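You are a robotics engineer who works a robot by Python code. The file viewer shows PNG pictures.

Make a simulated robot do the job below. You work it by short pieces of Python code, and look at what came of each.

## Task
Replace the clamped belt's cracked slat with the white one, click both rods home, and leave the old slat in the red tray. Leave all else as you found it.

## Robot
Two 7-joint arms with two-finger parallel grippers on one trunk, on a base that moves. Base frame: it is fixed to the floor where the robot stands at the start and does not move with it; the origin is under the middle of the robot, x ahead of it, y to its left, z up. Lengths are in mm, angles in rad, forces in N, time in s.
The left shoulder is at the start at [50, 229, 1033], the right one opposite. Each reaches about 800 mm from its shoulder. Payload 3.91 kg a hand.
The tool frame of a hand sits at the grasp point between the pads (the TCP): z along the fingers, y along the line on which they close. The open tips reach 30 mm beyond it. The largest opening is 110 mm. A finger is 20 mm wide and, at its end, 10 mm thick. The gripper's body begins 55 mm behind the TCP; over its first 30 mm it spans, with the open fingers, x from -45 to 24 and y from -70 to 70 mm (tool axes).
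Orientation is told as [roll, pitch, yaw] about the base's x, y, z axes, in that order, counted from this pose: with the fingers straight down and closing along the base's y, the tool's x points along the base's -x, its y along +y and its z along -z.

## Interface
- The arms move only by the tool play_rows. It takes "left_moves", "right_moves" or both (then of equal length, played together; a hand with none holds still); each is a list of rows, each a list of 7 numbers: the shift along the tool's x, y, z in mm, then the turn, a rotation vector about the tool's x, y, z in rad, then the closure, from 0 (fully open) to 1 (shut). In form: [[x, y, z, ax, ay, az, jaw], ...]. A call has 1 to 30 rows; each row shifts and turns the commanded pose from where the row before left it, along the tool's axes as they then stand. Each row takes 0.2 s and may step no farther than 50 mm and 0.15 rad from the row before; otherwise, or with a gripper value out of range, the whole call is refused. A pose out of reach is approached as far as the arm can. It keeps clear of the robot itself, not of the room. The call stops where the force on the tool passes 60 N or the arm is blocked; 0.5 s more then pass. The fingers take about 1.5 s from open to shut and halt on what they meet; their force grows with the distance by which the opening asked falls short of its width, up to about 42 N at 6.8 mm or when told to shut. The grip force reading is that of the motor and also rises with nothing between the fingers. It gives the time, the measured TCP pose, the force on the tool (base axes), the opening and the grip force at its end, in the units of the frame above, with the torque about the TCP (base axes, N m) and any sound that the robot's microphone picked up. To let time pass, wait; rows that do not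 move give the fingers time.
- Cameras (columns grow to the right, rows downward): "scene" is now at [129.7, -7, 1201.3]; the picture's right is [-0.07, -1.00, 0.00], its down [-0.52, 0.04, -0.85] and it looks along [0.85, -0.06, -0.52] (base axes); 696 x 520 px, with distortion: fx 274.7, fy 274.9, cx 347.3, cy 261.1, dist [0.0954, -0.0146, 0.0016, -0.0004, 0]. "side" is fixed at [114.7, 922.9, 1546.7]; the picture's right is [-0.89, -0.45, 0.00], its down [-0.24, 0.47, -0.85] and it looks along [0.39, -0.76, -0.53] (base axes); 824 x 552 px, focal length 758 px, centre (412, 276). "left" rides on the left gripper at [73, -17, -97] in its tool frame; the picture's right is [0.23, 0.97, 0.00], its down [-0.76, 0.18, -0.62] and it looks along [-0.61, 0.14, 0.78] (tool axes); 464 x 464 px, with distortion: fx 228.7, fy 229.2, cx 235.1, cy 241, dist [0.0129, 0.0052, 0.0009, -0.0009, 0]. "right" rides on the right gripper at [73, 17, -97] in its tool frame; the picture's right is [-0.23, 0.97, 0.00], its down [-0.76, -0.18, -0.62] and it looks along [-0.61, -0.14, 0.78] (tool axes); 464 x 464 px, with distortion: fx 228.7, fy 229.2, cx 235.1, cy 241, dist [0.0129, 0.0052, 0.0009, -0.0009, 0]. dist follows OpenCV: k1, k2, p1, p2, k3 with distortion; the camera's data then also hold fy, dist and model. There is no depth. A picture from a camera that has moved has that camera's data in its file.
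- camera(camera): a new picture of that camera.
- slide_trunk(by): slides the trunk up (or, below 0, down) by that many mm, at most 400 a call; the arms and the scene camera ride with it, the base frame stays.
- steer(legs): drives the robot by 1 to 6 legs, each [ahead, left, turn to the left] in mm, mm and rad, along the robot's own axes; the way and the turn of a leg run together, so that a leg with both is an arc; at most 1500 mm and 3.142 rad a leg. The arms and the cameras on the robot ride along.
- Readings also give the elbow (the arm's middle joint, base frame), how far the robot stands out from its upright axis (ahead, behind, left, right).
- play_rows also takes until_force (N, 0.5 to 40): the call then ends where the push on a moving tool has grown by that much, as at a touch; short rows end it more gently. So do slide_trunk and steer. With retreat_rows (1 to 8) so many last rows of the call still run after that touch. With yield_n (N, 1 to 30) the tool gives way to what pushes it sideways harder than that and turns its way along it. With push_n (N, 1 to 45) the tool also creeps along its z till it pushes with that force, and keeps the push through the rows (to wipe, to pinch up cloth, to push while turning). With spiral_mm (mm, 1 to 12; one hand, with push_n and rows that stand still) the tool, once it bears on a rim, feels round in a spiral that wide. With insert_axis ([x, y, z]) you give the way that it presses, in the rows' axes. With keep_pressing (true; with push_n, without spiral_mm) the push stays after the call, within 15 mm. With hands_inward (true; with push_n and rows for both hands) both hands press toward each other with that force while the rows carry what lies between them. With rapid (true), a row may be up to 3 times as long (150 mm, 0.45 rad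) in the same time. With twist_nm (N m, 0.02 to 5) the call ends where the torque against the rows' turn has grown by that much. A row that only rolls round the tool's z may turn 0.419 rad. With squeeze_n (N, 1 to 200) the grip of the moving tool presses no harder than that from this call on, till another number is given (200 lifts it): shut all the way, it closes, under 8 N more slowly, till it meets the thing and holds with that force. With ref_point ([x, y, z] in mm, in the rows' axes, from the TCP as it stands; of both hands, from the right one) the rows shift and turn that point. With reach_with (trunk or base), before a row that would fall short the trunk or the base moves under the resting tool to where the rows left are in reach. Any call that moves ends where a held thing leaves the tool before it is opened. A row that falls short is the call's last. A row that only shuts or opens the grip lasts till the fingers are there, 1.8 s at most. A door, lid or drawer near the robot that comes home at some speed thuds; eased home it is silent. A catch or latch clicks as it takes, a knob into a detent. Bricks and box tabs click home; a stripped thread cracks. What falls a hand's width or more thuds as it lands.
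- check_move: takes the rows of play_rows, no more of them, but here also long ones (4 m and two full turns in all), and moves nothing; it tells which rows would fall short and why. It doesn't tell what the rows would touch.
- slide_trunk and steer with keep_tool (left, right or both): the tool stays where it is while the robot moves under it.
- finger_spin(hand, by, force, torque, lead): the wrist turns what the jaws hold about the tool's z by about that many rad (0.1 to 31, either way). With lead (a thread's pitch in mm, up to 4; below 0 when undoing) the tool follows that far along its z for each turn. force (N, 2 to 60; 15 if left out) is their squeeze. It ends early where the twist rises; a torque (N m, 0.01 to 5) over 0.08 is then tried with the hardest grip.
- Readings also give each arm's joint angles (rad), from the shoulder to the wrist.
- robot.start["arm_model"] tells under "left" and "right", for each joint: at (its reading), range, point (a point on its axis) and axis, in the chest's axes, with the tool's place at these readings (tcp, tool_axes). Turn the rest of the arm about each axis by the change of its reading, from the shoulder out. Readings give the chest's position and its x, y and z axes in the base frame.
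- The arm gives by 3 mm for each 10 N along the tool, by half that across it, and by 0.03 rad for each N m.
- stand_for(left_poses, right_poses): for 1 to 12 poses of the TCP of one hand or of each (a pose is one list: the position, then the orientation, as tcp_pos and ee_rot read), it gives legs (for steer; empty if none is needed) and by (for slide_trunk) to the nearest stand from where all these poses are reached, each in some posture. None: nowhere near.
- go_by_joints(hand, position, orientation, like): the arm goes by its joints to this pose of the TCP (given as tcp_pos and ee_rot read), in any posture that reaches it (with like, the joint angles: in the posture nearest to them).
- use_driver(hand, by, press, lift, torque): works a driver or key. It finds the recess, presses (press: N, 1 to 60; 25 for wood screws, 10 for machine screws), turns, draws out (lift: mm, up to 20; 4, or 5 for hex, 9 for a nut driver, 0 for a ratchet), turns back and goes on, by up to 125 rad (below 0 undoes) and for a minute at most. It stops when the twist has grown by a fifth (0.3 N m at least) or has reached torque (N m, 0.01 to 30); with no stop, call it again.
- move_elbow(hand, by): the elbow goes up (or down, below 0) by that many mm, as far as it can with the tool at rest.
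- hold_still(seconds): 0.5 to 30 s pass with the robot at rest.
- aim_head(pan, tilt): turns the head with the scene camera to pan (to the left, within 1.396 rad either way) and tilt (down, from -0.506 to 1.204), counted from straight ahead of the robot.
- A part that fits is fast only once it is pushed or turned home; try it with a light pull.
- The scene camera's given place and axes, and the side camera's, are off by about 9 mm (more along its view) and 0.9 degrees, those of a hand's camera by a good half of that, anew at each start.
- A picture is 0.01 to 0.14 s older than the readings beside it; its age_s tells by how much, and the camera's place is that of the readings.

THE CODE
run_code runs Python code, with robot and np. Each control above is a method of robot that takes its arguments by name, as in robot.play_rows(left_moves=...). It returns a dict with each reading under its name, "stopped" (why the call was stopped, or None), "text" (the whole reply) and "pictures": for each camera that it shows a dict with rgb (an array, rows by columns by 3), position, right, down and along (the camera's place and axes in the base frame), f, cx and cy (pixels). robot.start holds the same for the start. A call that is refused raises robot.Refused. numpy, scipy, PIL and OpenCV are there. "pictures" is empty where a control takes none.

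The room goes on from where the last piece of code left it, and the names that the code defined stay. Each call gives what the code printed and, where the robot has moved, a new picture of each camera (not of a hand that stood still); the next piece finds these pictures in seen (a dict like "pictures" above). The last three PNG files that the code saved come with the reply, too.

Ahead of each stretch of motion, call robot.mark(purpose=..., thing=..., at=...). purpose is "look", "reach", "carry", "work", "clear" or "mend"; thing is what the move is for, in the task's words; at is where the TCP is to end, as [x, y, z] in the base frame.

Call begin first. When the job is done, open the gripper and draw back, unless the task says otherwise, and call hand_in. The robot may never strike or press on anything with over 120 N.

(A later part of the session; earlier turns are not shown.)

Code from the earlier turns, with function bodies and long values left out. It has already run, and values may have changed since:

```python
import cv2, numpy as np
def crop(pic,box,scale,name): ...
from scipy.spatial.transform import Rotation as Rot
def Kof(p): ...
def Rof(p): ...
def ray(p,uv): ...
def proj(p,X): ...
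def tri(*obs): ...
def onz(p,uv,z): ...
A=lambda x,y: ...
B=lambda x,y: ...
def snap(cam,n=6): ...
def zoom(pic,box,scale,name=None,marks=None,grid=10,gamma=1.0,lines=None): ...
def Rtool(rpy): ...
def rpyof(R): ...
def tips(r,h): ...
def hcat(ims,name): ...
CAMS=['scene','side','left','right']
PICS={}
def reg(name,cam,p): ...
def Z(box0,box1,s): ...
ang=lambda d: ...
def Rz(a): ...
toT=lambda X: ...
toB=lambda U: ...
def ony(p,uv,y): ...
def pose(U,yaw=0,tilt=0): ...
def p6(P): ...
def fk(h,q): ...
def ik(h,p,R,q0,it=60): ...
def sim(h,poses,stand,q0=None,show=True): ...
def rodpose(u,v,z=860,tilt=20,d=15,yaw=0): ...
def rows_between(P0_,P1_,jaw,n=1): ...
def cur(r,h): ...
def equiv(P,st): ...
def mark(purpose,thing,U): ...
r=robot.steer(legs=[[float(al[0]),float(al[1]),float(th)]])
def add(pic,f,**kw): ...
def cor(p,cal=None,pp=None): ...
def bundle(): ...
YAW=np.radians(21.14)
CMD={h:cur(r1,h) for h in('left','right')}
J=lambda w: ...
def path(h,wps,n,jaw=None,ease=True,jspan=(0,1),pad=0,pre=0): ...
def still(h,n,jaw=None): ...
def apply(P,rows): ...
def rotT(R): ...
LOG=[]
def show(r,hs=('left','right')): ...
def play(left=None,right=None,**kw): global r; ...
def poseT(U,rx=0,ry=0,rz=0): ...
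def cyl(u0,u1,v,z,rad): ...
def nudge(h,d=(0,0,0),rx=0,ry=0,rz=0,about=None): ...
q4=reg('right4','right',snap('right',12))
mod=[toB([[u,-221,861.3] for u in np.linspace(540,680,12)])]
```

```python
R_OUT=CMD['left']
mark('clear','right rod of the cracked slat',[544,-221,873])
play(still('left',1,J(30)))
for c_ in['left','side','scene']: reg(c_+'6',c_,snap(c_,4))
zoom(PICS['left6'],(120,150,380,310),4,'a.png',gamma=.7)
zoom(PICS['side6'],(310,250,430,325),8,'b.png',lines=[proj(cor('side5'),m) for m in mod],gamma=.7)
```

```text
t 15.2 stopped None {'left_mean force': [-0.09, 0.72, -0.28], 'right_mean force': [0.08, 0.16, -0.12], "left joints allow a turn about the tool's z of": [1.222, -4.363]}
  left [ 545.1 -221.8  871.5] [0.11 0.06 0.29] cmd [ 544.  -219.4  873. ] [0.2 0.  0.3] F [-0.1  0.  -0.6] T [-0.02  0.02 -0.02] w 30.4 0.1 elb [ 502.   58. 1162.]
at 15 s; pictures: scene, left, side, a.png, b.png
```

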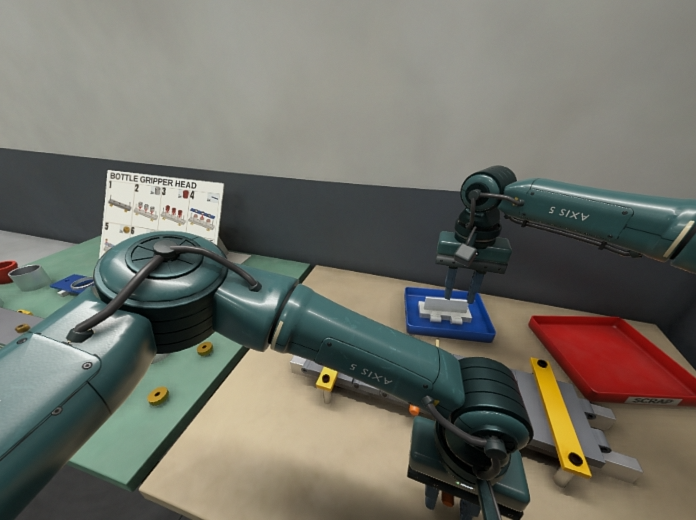

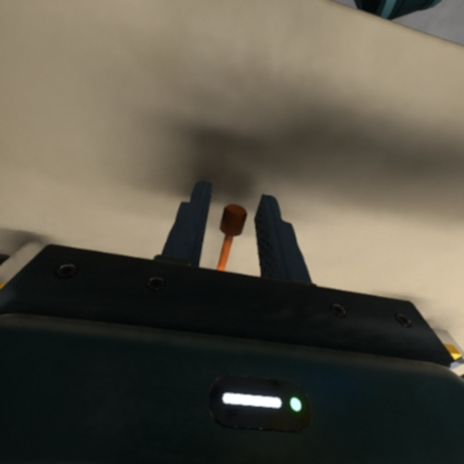

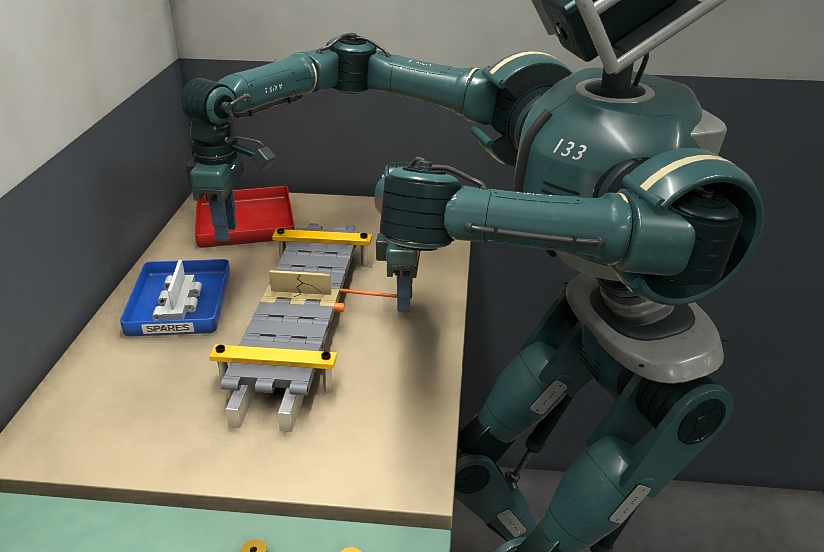

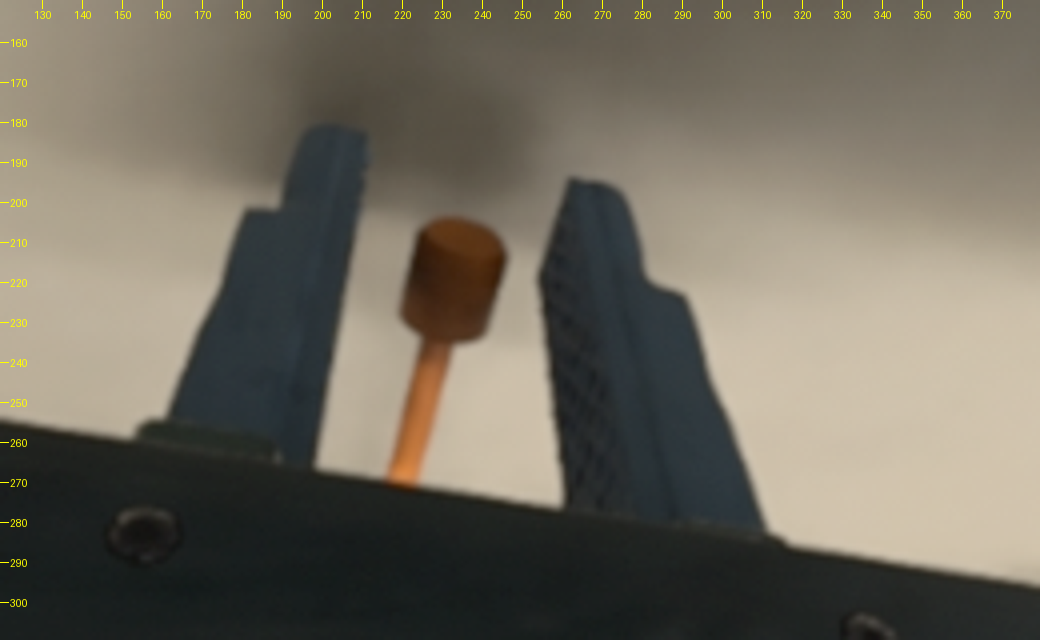

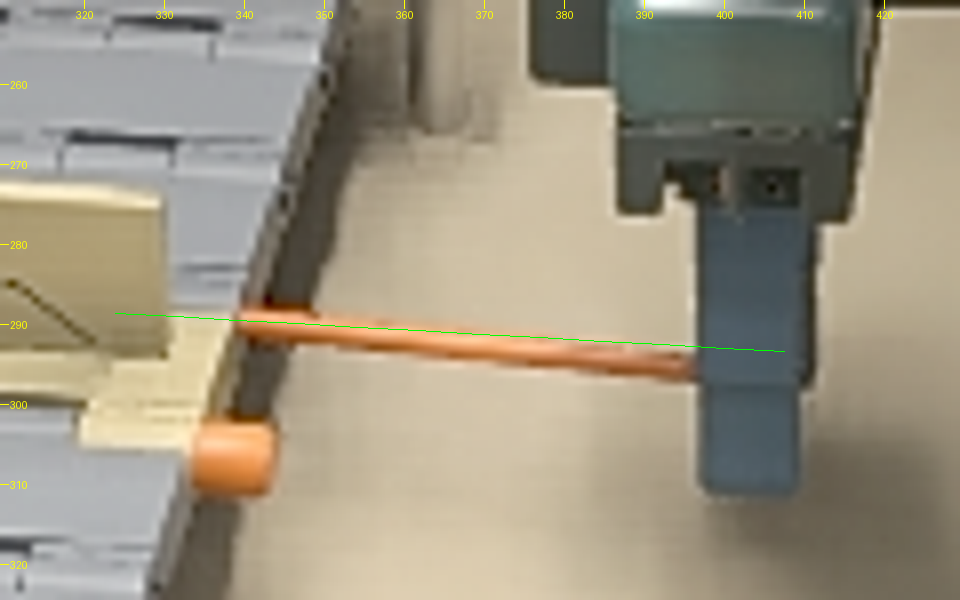

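```python
mark('reach','left rod of the cracked slat',[641,-170.4,873])
play(path('left',[poseT([552,-218,912],.2,0,.3),poseT([625,-171,914],.1,0,.2),poseT([641.5,-169.0,873],.1,-.1,.1)],10))
r7=r
for c_ in['left','side']: reg(c_+'7',c_,snap(c_,4))
modL=cyl(637.3,653.1,-170.2,861.3,7.5)
zoom(PICS['left7'],(120,150,380,310),5,'a.png',lines=[proj(cor('left7'),m) for m in modL],marks=[(234.5,212.5)],gamma=.7)
```

```text
t 17.7 stopped None {"left joints allow a turn about the tool's z of": [0.873, -5.236]}
  left [ 641.1 -170.3  872.7] [-0.17  0.11 -0.17] cmd [ 641.5 -169.   873. ] [ 0.1 -0.1  0.1] F [ 0.2 -0.1 -0.6] T [-0.01 -0.02 -0.02] w 30.4 0.1 elb [ 496.   80. 1148.]
at 18 s; pictures: scene, left, side, a.png
```

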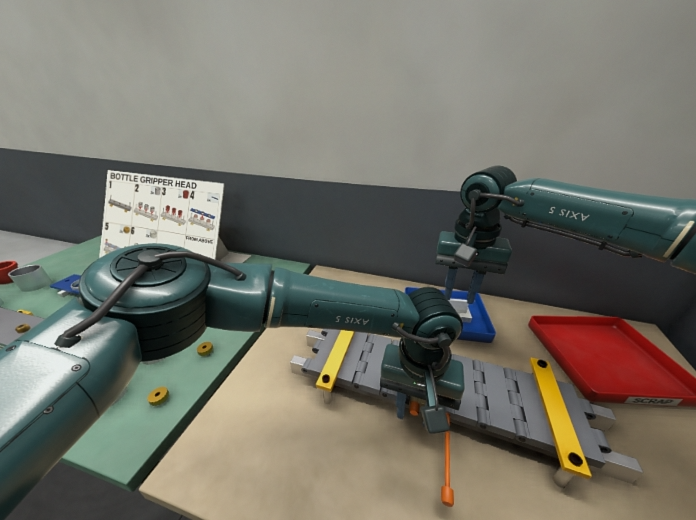

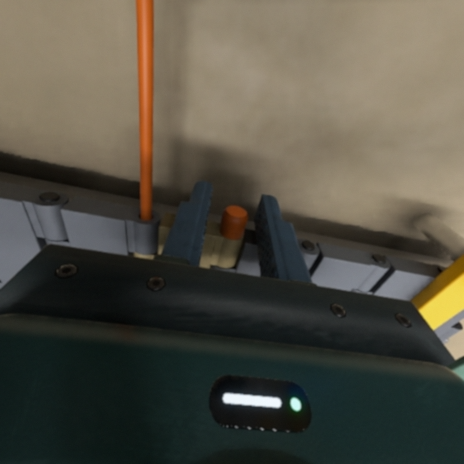

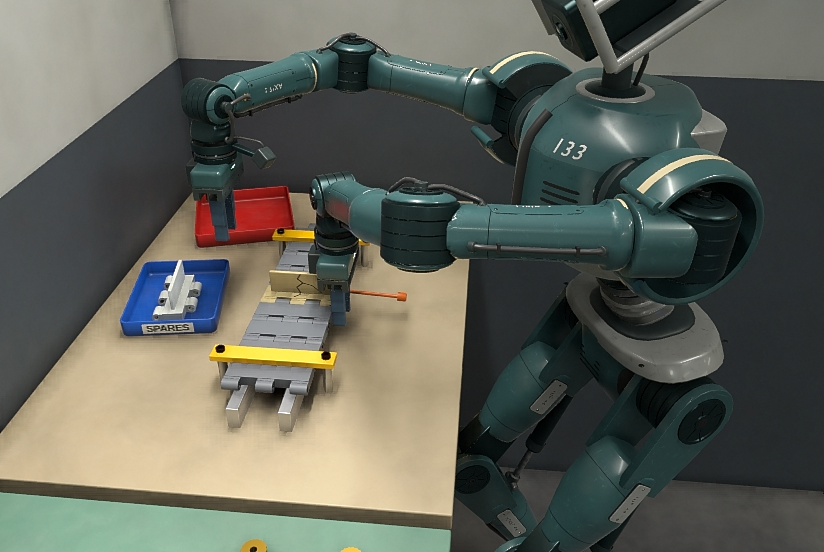

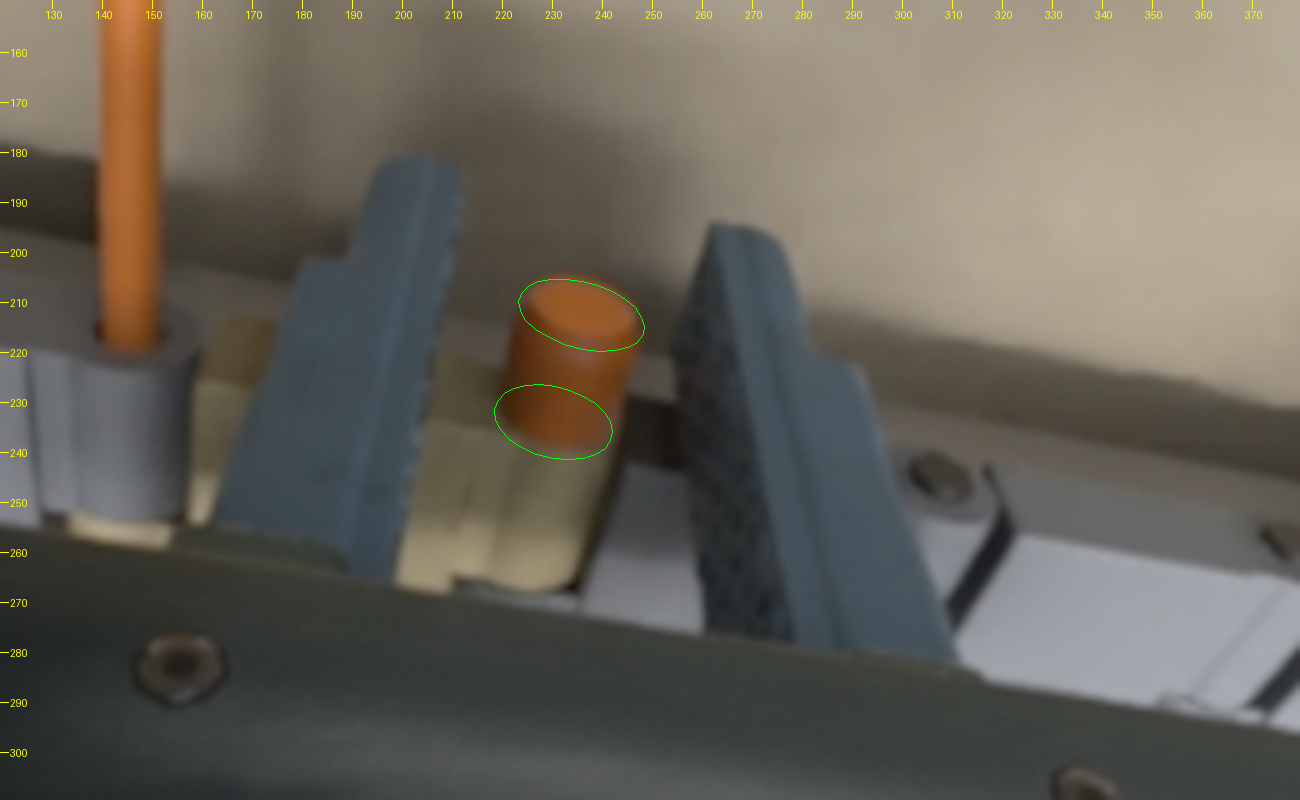

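```python
play(still('left',1,1.0))
L_HOME=CMD['left']
mark('work','left rod of the cracked slat',[512,-170.4,873])
rows=path('left',[nudge('left',(-9,0,0))],3,ease=False)
sv=CMD['left'];CMD['left']=apply(sv,rows);rows+=path('left',[nudge('left',(-120,0,0))],11);CMD['left']=sv
ck=robot.check_move(left_moves=rows)['text'];print(ck)
if 'every row' in ck:
    play(rows)
    r8=r
    for c_ in CAMS: reg(c_+'8',c_,snap(c_,6))
    mod=[toB([[u,v,861.3] for u in np.linspace(520,680,12)]) for v in(-170.2,-221)]
    zoom(PICS['left8'],(120,150,380,310),4,'a.png',gamma=.7,marks=[(234.5,212.5)])
    zoom(PICS['side8'],(310,265,430,330),12,'b.png',lines=[proj(cor('side5'),m) for m in mod],gamma=.7)
```

```text
t 18.4 stopped None {'left_mean force': [0.24, 0.39, 0.1], 'right_mean force': [-0.29, 0.25, -0.03], "left joints allow a turn about the tool's z of": [0.873, -5.236]}
  left [ 641.2 -170.1  872.8] [-0.17  0.   -0.17] cmd [ 641.5 -169.   873. ] [ 0.1 -0.1  0.1] F [-0.2 -0.   0.8] T [-0.03 -0.02 -0.04] w 13.7 41.9 elb [ 496.   80. 1148.]
every row is in reach
t 21.6 stopped None {"left joints allow a turn about the tool's z of": [1.396, -4.712], 'heard': 'pop'}
  left [ 513.1 -171.3  872.7] [-0.17  0.   -0.17] cmd [ 512.5 -169.   873. ] [ 0.1 -0.1  0.1] F [ 0.  -0.8  0.1] T [-0.01  0.01 -0.02] w 13.7 42.3 elb [ 488.  108. 1172.]
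at 22 s; pictures: scene, left, side, a.png, b.png
```

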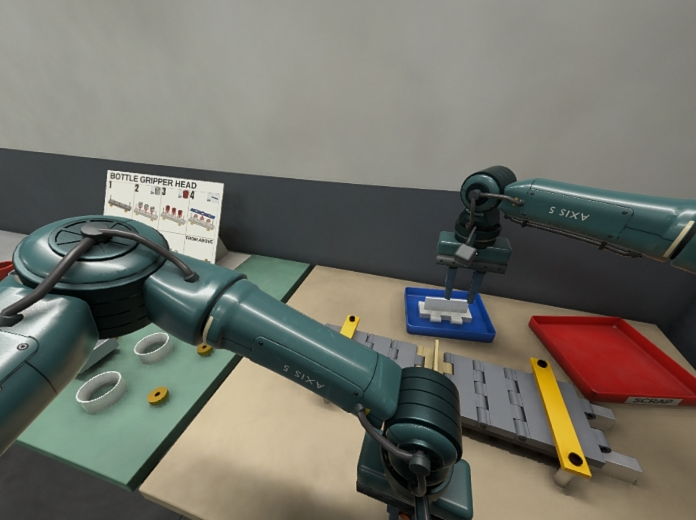

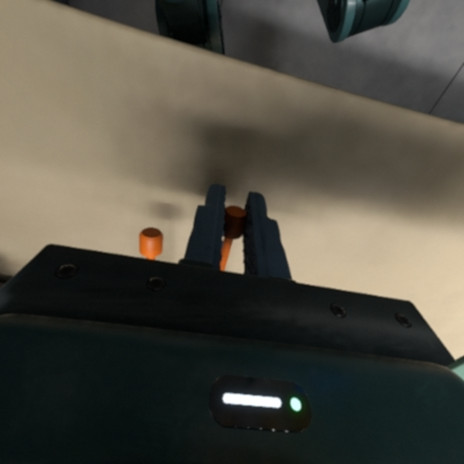

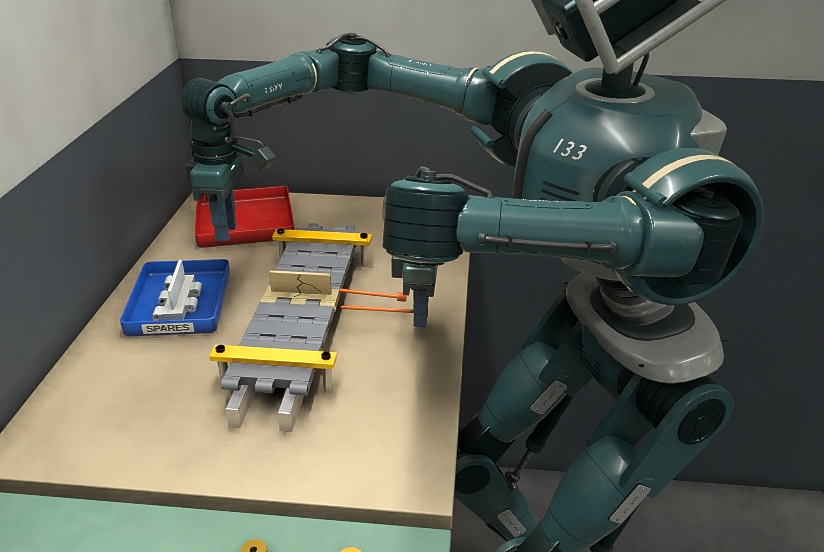

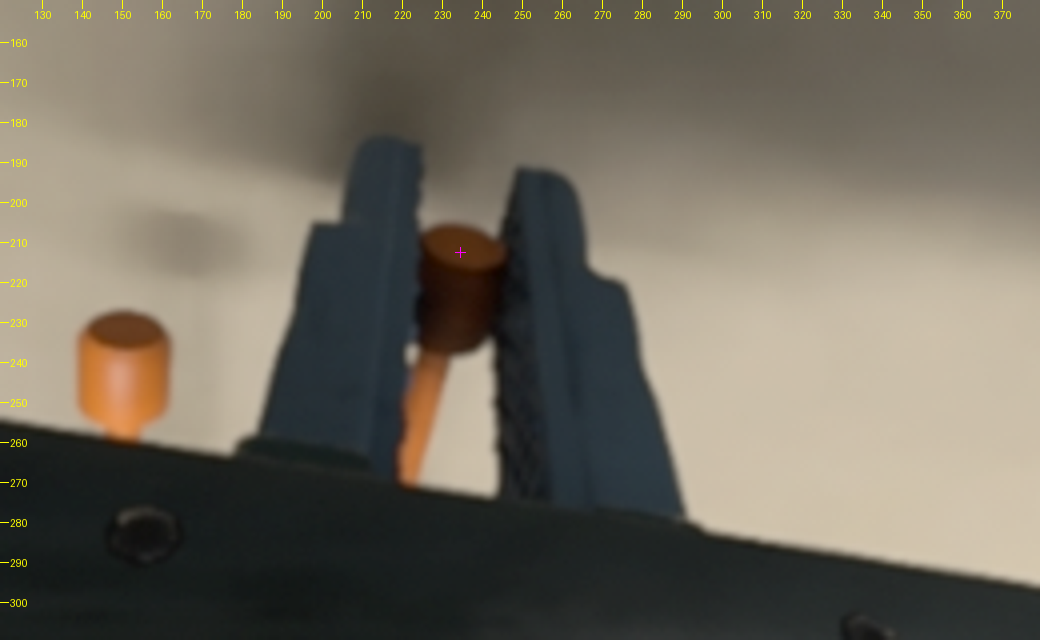

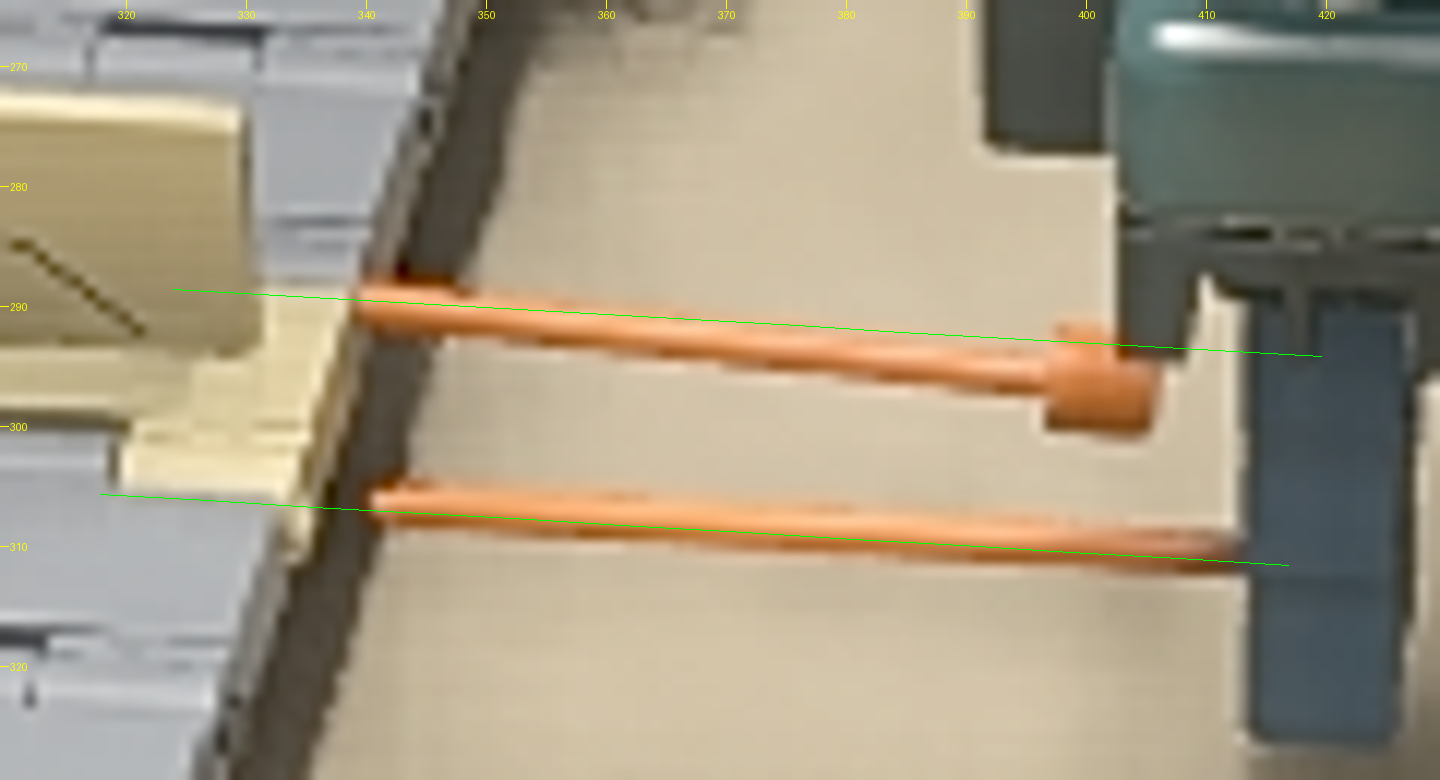

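```python
print([toT(l[1]['right_tcp_pos']).round(1).tolist() for l in LOG])
CMD['right']=poseT([836,-225,985.6],.2,-.05,.1)
mark('reach','cracked slat',[712.6,-196,908])
rows=path('right',[poseT([728,-198,955],0,0,-.07),poseT([712.6,-196,908],0,0,-.07)],9,J(24))
ck=robot.check_move(right_moves=rows)['text'];print(ck)
if 'every row' in ck:
    play(right=rows)
    r9=r
    for c_ in ['right','side']: reg(c_+'9',c_,snap(c_,6))
    mod=[toB([[u,v,861.3] for u in np.linspace(620,680,12)]) for v in(-170.2,-221)]+[toB([[u,-195.6,906.5] for u in np.linspace(663,763,12)])]
    zoom(PICS['right9'],(100,0,400,310),4,'a.png',lines=[proj(cor('right9'),m) for m in mod],gamma=.8,grid=20)
```

```text
[[836.3, -225.6, 986.0], [836.4, -225.6, 986.0], [836.3, -225.5, 986.2], [836.3, -225.6, 986.1], [836.4, -225.5, 986.0], [836.4, -225.6, 986.0], [836.4, -225.6, 986.1], [836.4, -225.5, 986.0], [836.4, -225.6, 986.0]]
every row is in reach
t 23.8 stopped None {"right joints allow a turn about the tool's z of": [4.538, -1.222]}
  right [ 709.2 -195.6  908.1] [-0.06  0.06 -0.34] cmd [ 712.6 -196.   908. ] [ 0.    0.   -0.07] F [-0.5  0.8  0. ] T [ 0.04 -0.01  0.01] w 23.8 0.1 elb [ 665. -489. 1142.]
at 24 s; pictures: scene, right, side, a.png
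```

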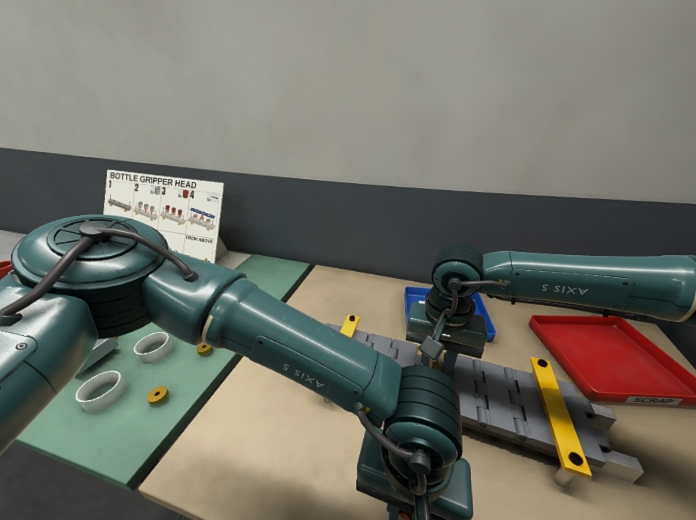

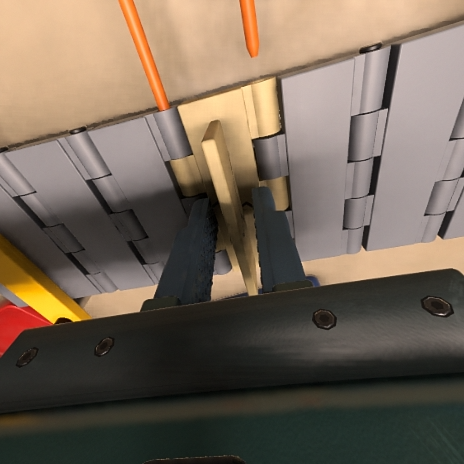

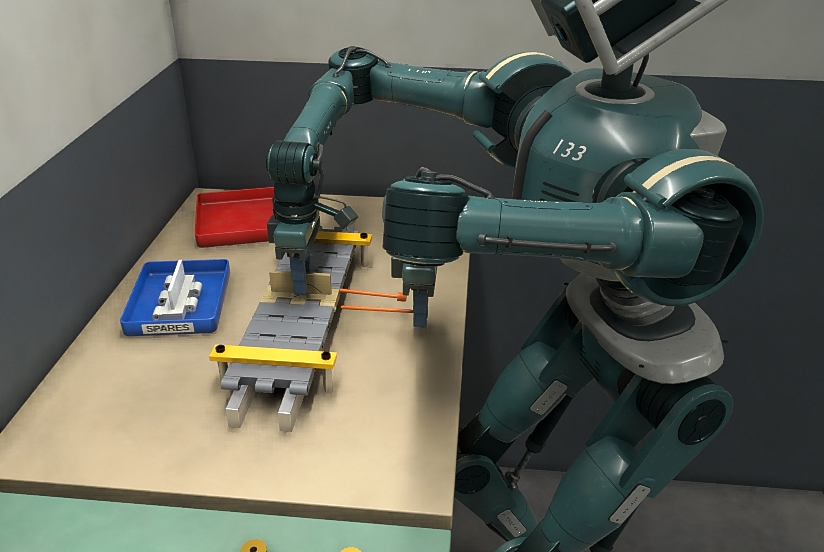

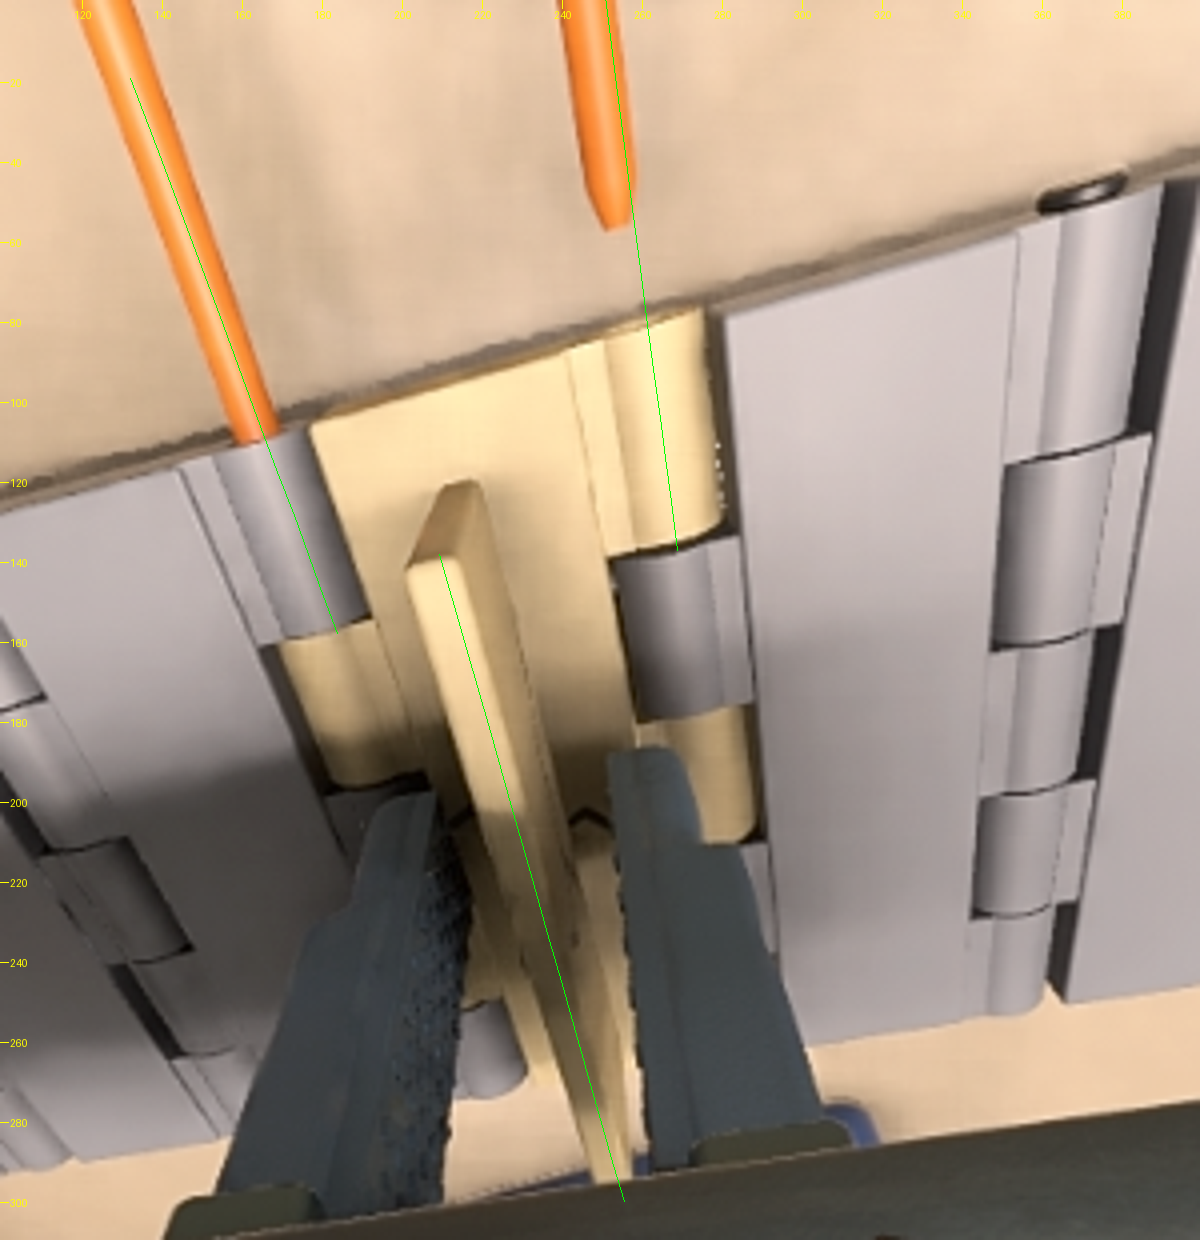

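```python
play(right=still('right',1,1.0))
r10=r;SEAT=CMD['right']
for c_ in ['right','side']: reg(c_+'10',c_,snap(c_,6))
mark('carry','cracked slat',[900,-490,878])
play(right=path('right',[nudge('right',(0,0,32))],5))
r11=r
for c_ in ['right','side']: reg(c_+'11',c_,snap(c_,6))
hcat([zoom(PICS[k],(100,0,330,310),4,gamma=.8,grid=20) for k in('right10','right11')],'a.png')
zoom(PICS['side11'],(240,240,430,330),7,'b.png',gamma=.8)
```

```text
t 24.5 stopped None {'left_mean force': [-0.05, -0.17, 0.24], 'right_mean force': [0.16, 0.26, -0.01], "right joints allow a turn about the tool's z of": [4.538, -1.222]}
  right [ 709.1 -195.5  908.2] [-0.06  0.06 -0.34] cmd [ 712.6 -196.   908. ] [ 0.    0.   -0.07] F [ 0.3 -0.1  0.4] T [ 0.   -0.02  0.01] w 5.5 41.8 elb [ 665. -489. 1142.]
t 25.8 stopped None {"right joints allow a turn about the tool's z of": [4.712, -1.222]}
  right [ 710.4 -196.5  939. ] [-0.06  0.06 -0.34] cmd [ 712.6 -196.   940. ] [ 0.    0.   -0.07] F [ 0.3  0.7 -0.8] T [-0.02  0.02  0.02] w 5.5 41.9 elb [ 660. -491. 1151.]
at 26 s; pictures: scene, right, side, a.png, b.png
```

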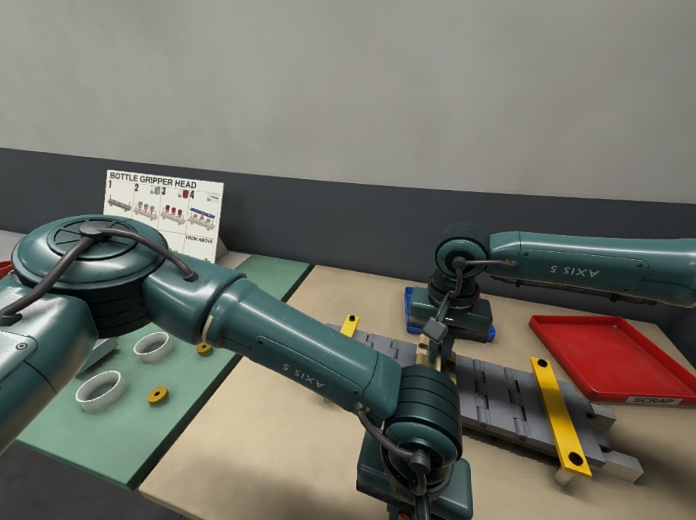

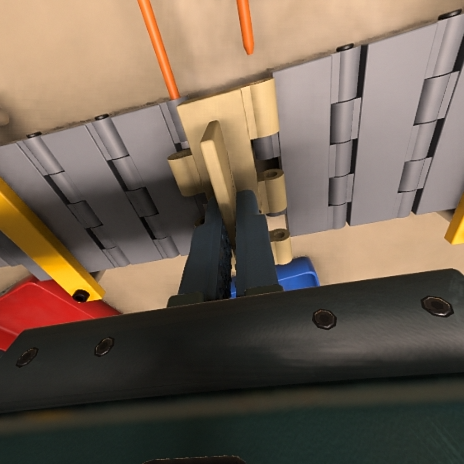

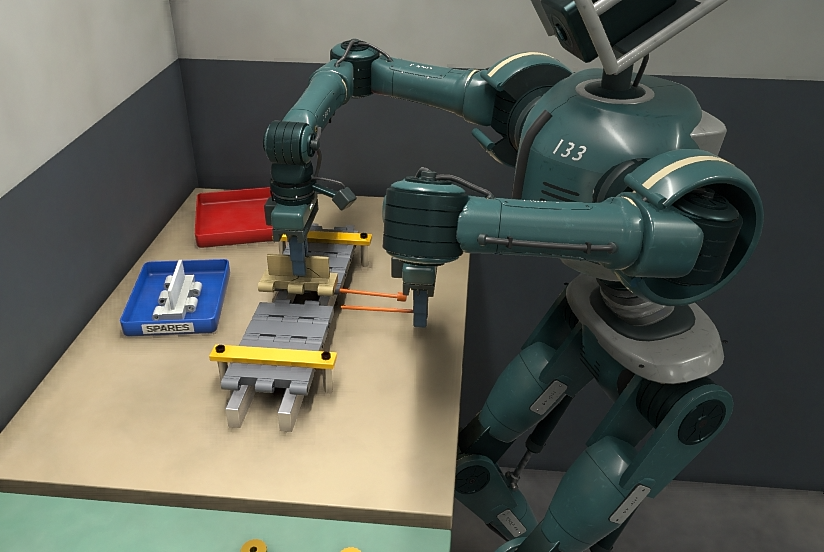

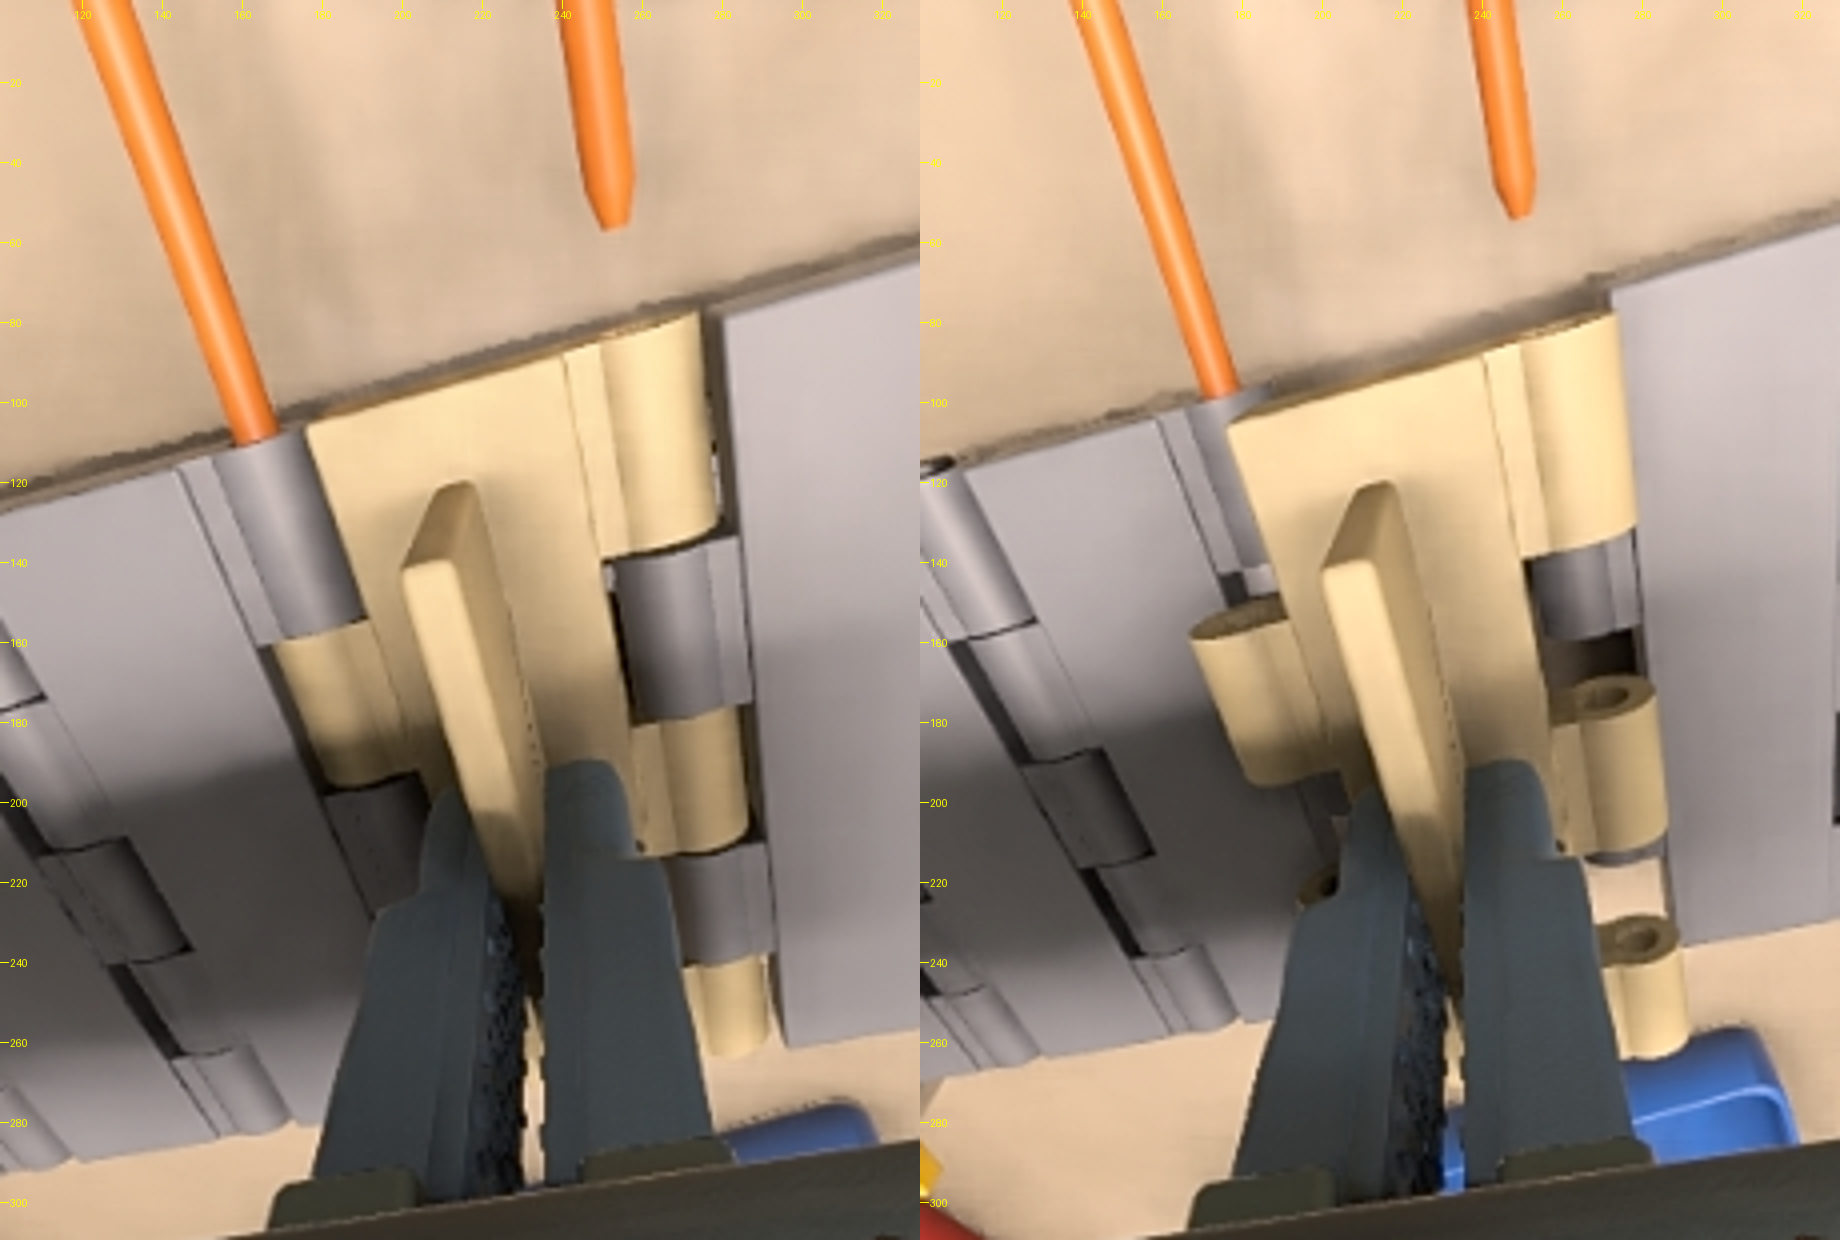

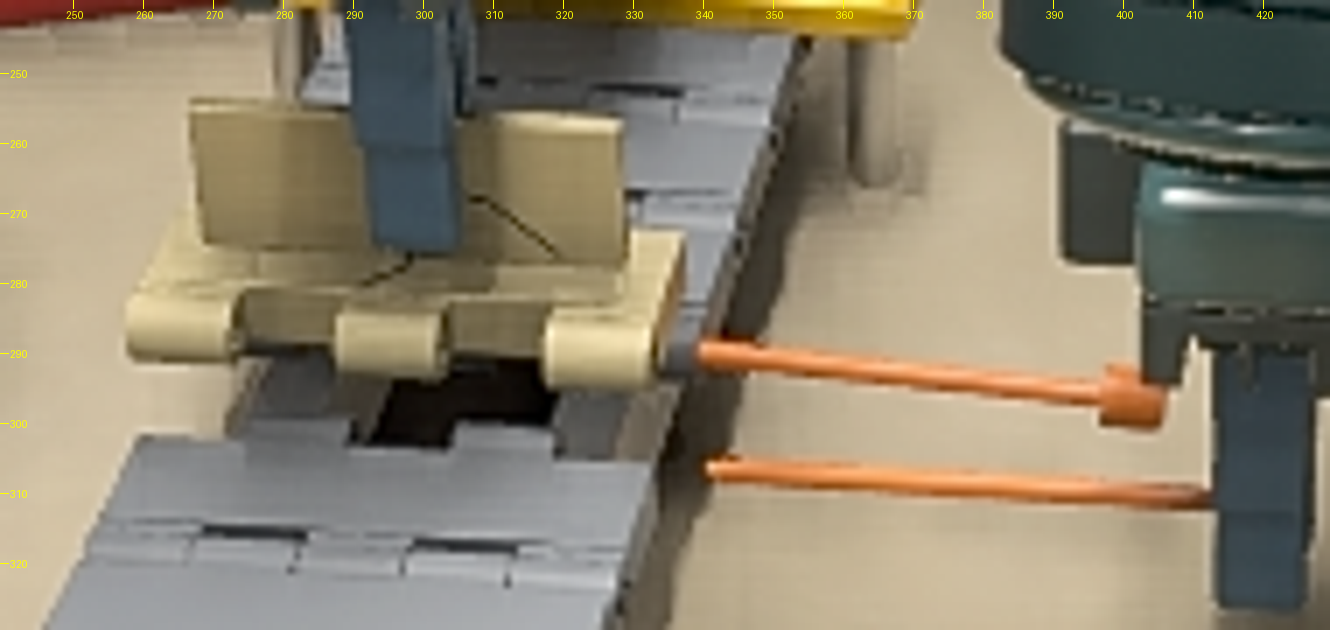

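```python
sd_=Z(180,175,8);s1=Z(500,300,6)
for a_,b_ in[((128,482),(197,93)),((145,152),(715,99)),((910,405),(572,548))]:
    X,e=tri((cor('side0'),sd_(*a_)),(cor('scene1'),s1(*b_)));print(toT(X),e)
C=np.array([toT(onz(cor('side0'),sd_(*a_),848)) for a_ in[(118,486),(137,150),(858,85),(915,410)]]);print(C,C.mean(0))
stand=(233.9,-193.8,np.degrees(.7735-YAW),1131.5)
Rp=[poseT([760,-270,968]),poseT([810,-350,968]),poseT([860,-430,968],0,0,-3),poseT([900,-502,950],0,0,-5),poseT([901,-503,880],0,0,-5),poseT([901,-503,940],0,0,-5),poseT([915,-400,960],0,0,-30),poseT([925,-300,960],0,0,-60),poseT([931.5,-215,940],0,0,-80),poseT([931.5,-215,878],0,0,-80)]
_=sim('right',Rp,stand,q0=r['right_joint angles'])
L=[CMD['right']]+Rp
print(robot.check_move(right_moves=sum([rows_between(a_,b_,1) for a_,b_ in zip(L,L[1:])],[]))['text'])
```

```text
[ 965.615 -403.91   847.666] [0.7, 0.7]
[1019.707 -574.88   849.722] [0.5, 0.5]
[ 787.341 -456.622  849.696] [0.3, 0.3]
[[ 966.23  -399.943  848.   ]
 [1023.095 -578.358  848.   ]
 [ 844.041 -638.35   848.   ]
 [ 786.709 -457.817  848.   ]] [ 905.019 -518.617  848.   ]
right [ 760. -270.  968.] e0.000 [ 1.73  1.   -1.69  1.81 -1.49  1.57 -1.93] elbT [ 635. -544. 1158.] wrist_rob [ 454. -277.   26.] cam_rob [ 386. -248.  -66.] reach 407
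right [ 810. -350.  968.] e0.000 [ 1.73  1.13 -1.69  1.66 -1.5   1.58 -2.22] elbT [ 613. -577. 1152.] wrist_rob [ 468. -370.   26.] cam_rob [ 401. -342.  -67.] reach 442
right [ 860. -430.  968.] e0.000 [ 1.73  1.18 -1.7   1.4  -1.52  1.59 -2.47] elbT [ 604. -588. 1150.] wrist_rob [ 482. -464.   26.] cam_rob [ 417. -431.  -67.] reach 493
right [ 900. -502.  950.] e0.000 [ 1.68  1.15 -1.71  1.09 -1.51  1.55 -2.72] elbT [ 610. -582. 1144.] wrist_rob [ 491. -545.    9.] cam_rob [ 427. -511.  -84.] reach 543
right [ 901. -503.  880.] e0.000 [ 1.54  1.13 -1.74  1.05 -1.48  1.39 -2.74] elbT [ 614. -576. 1123.] wrist_rob [ 492. -547.  -62.] cam_rob [ 427. -512. -155.] reach 547
right [ 901. -503.  940.] e0.000 [ 1.66  1.15 -1.72  1.08 -1.51  1.53 -2.73] elbT [ 611. -581. 1141.] wrist_rob [ 492. -547.   -2.] cam_rob [ 427. -512.  -95.] reach 544
right [ 915. -400.  960.] e0.000 [ 1.68  0.95 -1.71  1.07 -1.49  1.56 -2.1 ] elbT [ 644. -530. 1151.] wrist_rob [ 545. -458.   19.] cam_rob [ 501. -399.  -74.] reach 545
right [ 925. -300.  960.] e0.000 [ 1.67  0.71 -1.71  0.94 -1.47  1.55 -1.47] elbT [ 671. -460. 1153.] wrist_rob [ 593. -370.   18.] cam_rob [ 585. -297.  -75.] reach 562
right [ 932. -215.  940.] e0.000 [ 1.62  0.45 -1.71  0.7  -1.45  1.52 -1.1 ] elbT [ 680. -380. 1142.] wrist_rob [ 633. -294.   -2.] cam_rob [ 649. -223.  -95.] reach 586
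right [ 932. -215.  878.] e0.000 [ 1.51  0.43 -1.72  0.66 -1.46  1.42 -1.12] elbT [ 680. -374. 1111.] wrist_rob [ 633. -294.  -64.] cam_rob [ 650. -223. -157.] reach 590
every row is in reach
at 26 s; pictures: scene, side
```

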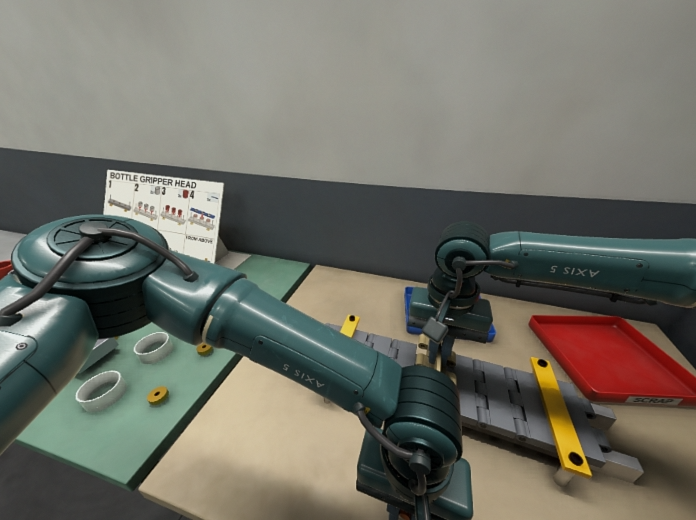

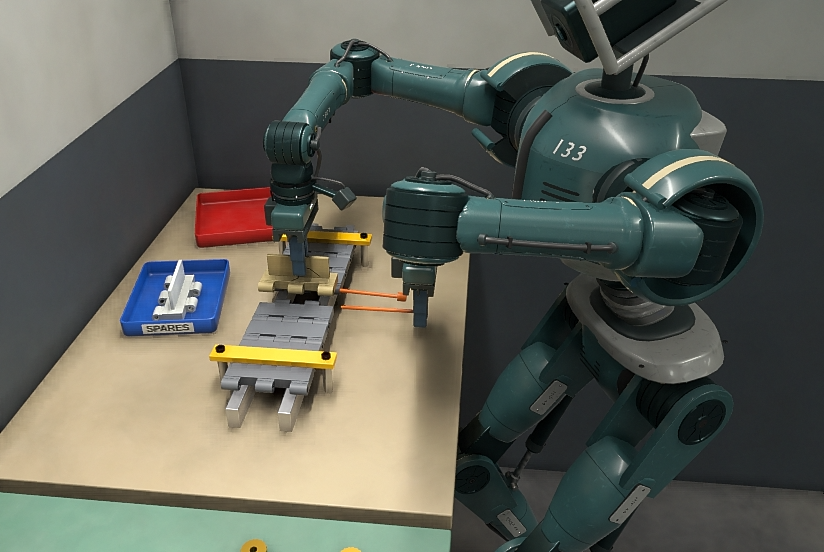

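```python
mark('carry','cracked slat',[903,-502,878])
play(right=path('right',[poseT([795,-280,966]),poseT([875,-405,966],0,0,-2),poseT([902,-495,935],0,0,-4),poseT([903,-502,888],0,0,-4)],14))
play(right=path('right',[nudge('right',(0,0,-13))],5,ease=False),until_force=3)
zoom(snap('side',3),(180,150,345,260),6,'a.png')
```

```text
t 29.2 stopped None {"right joints allow a turn about the tool's z of": [5.76, -0.175]}
  right [ 902.4 -503.1  886.6] [-0.4   0.17 -4.07] cmd [ 903. -502.  888.] [ 0.  0. -4.] F [-0.4 -0.  -0.7] T [-0.01  0.03 -0.02] w 5.5 41.5 elb [ 618. -573. 1126.]
t 30.9 stopped stopped in row 5 (right hand): the force on the tool changed by as much as was asked; the commanded pose now lies on the row's line, as far along as the tool got {"right joints allow a turn about the tool's z of": [5.76, -0.175], 'stopped in row 5 (right hand)': "the force on the tool changed by as much as was asked; the commanded pose now lies on the row's line, as far along as the tool got"}
  right [ 902.1 -502.1  879.3] [-0.34  0.17 -4.12] cmd [ 902.1 -502.1  879.3] [-0.34  0.17 -4.12] F [-0.1 -1.  -0.3] T [-0.01 -0.08 -0.03] w 5.5 42.0 elb [ 616. -576. 1121.]
at 31 s; pictures: scene, right, side, a.png
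```

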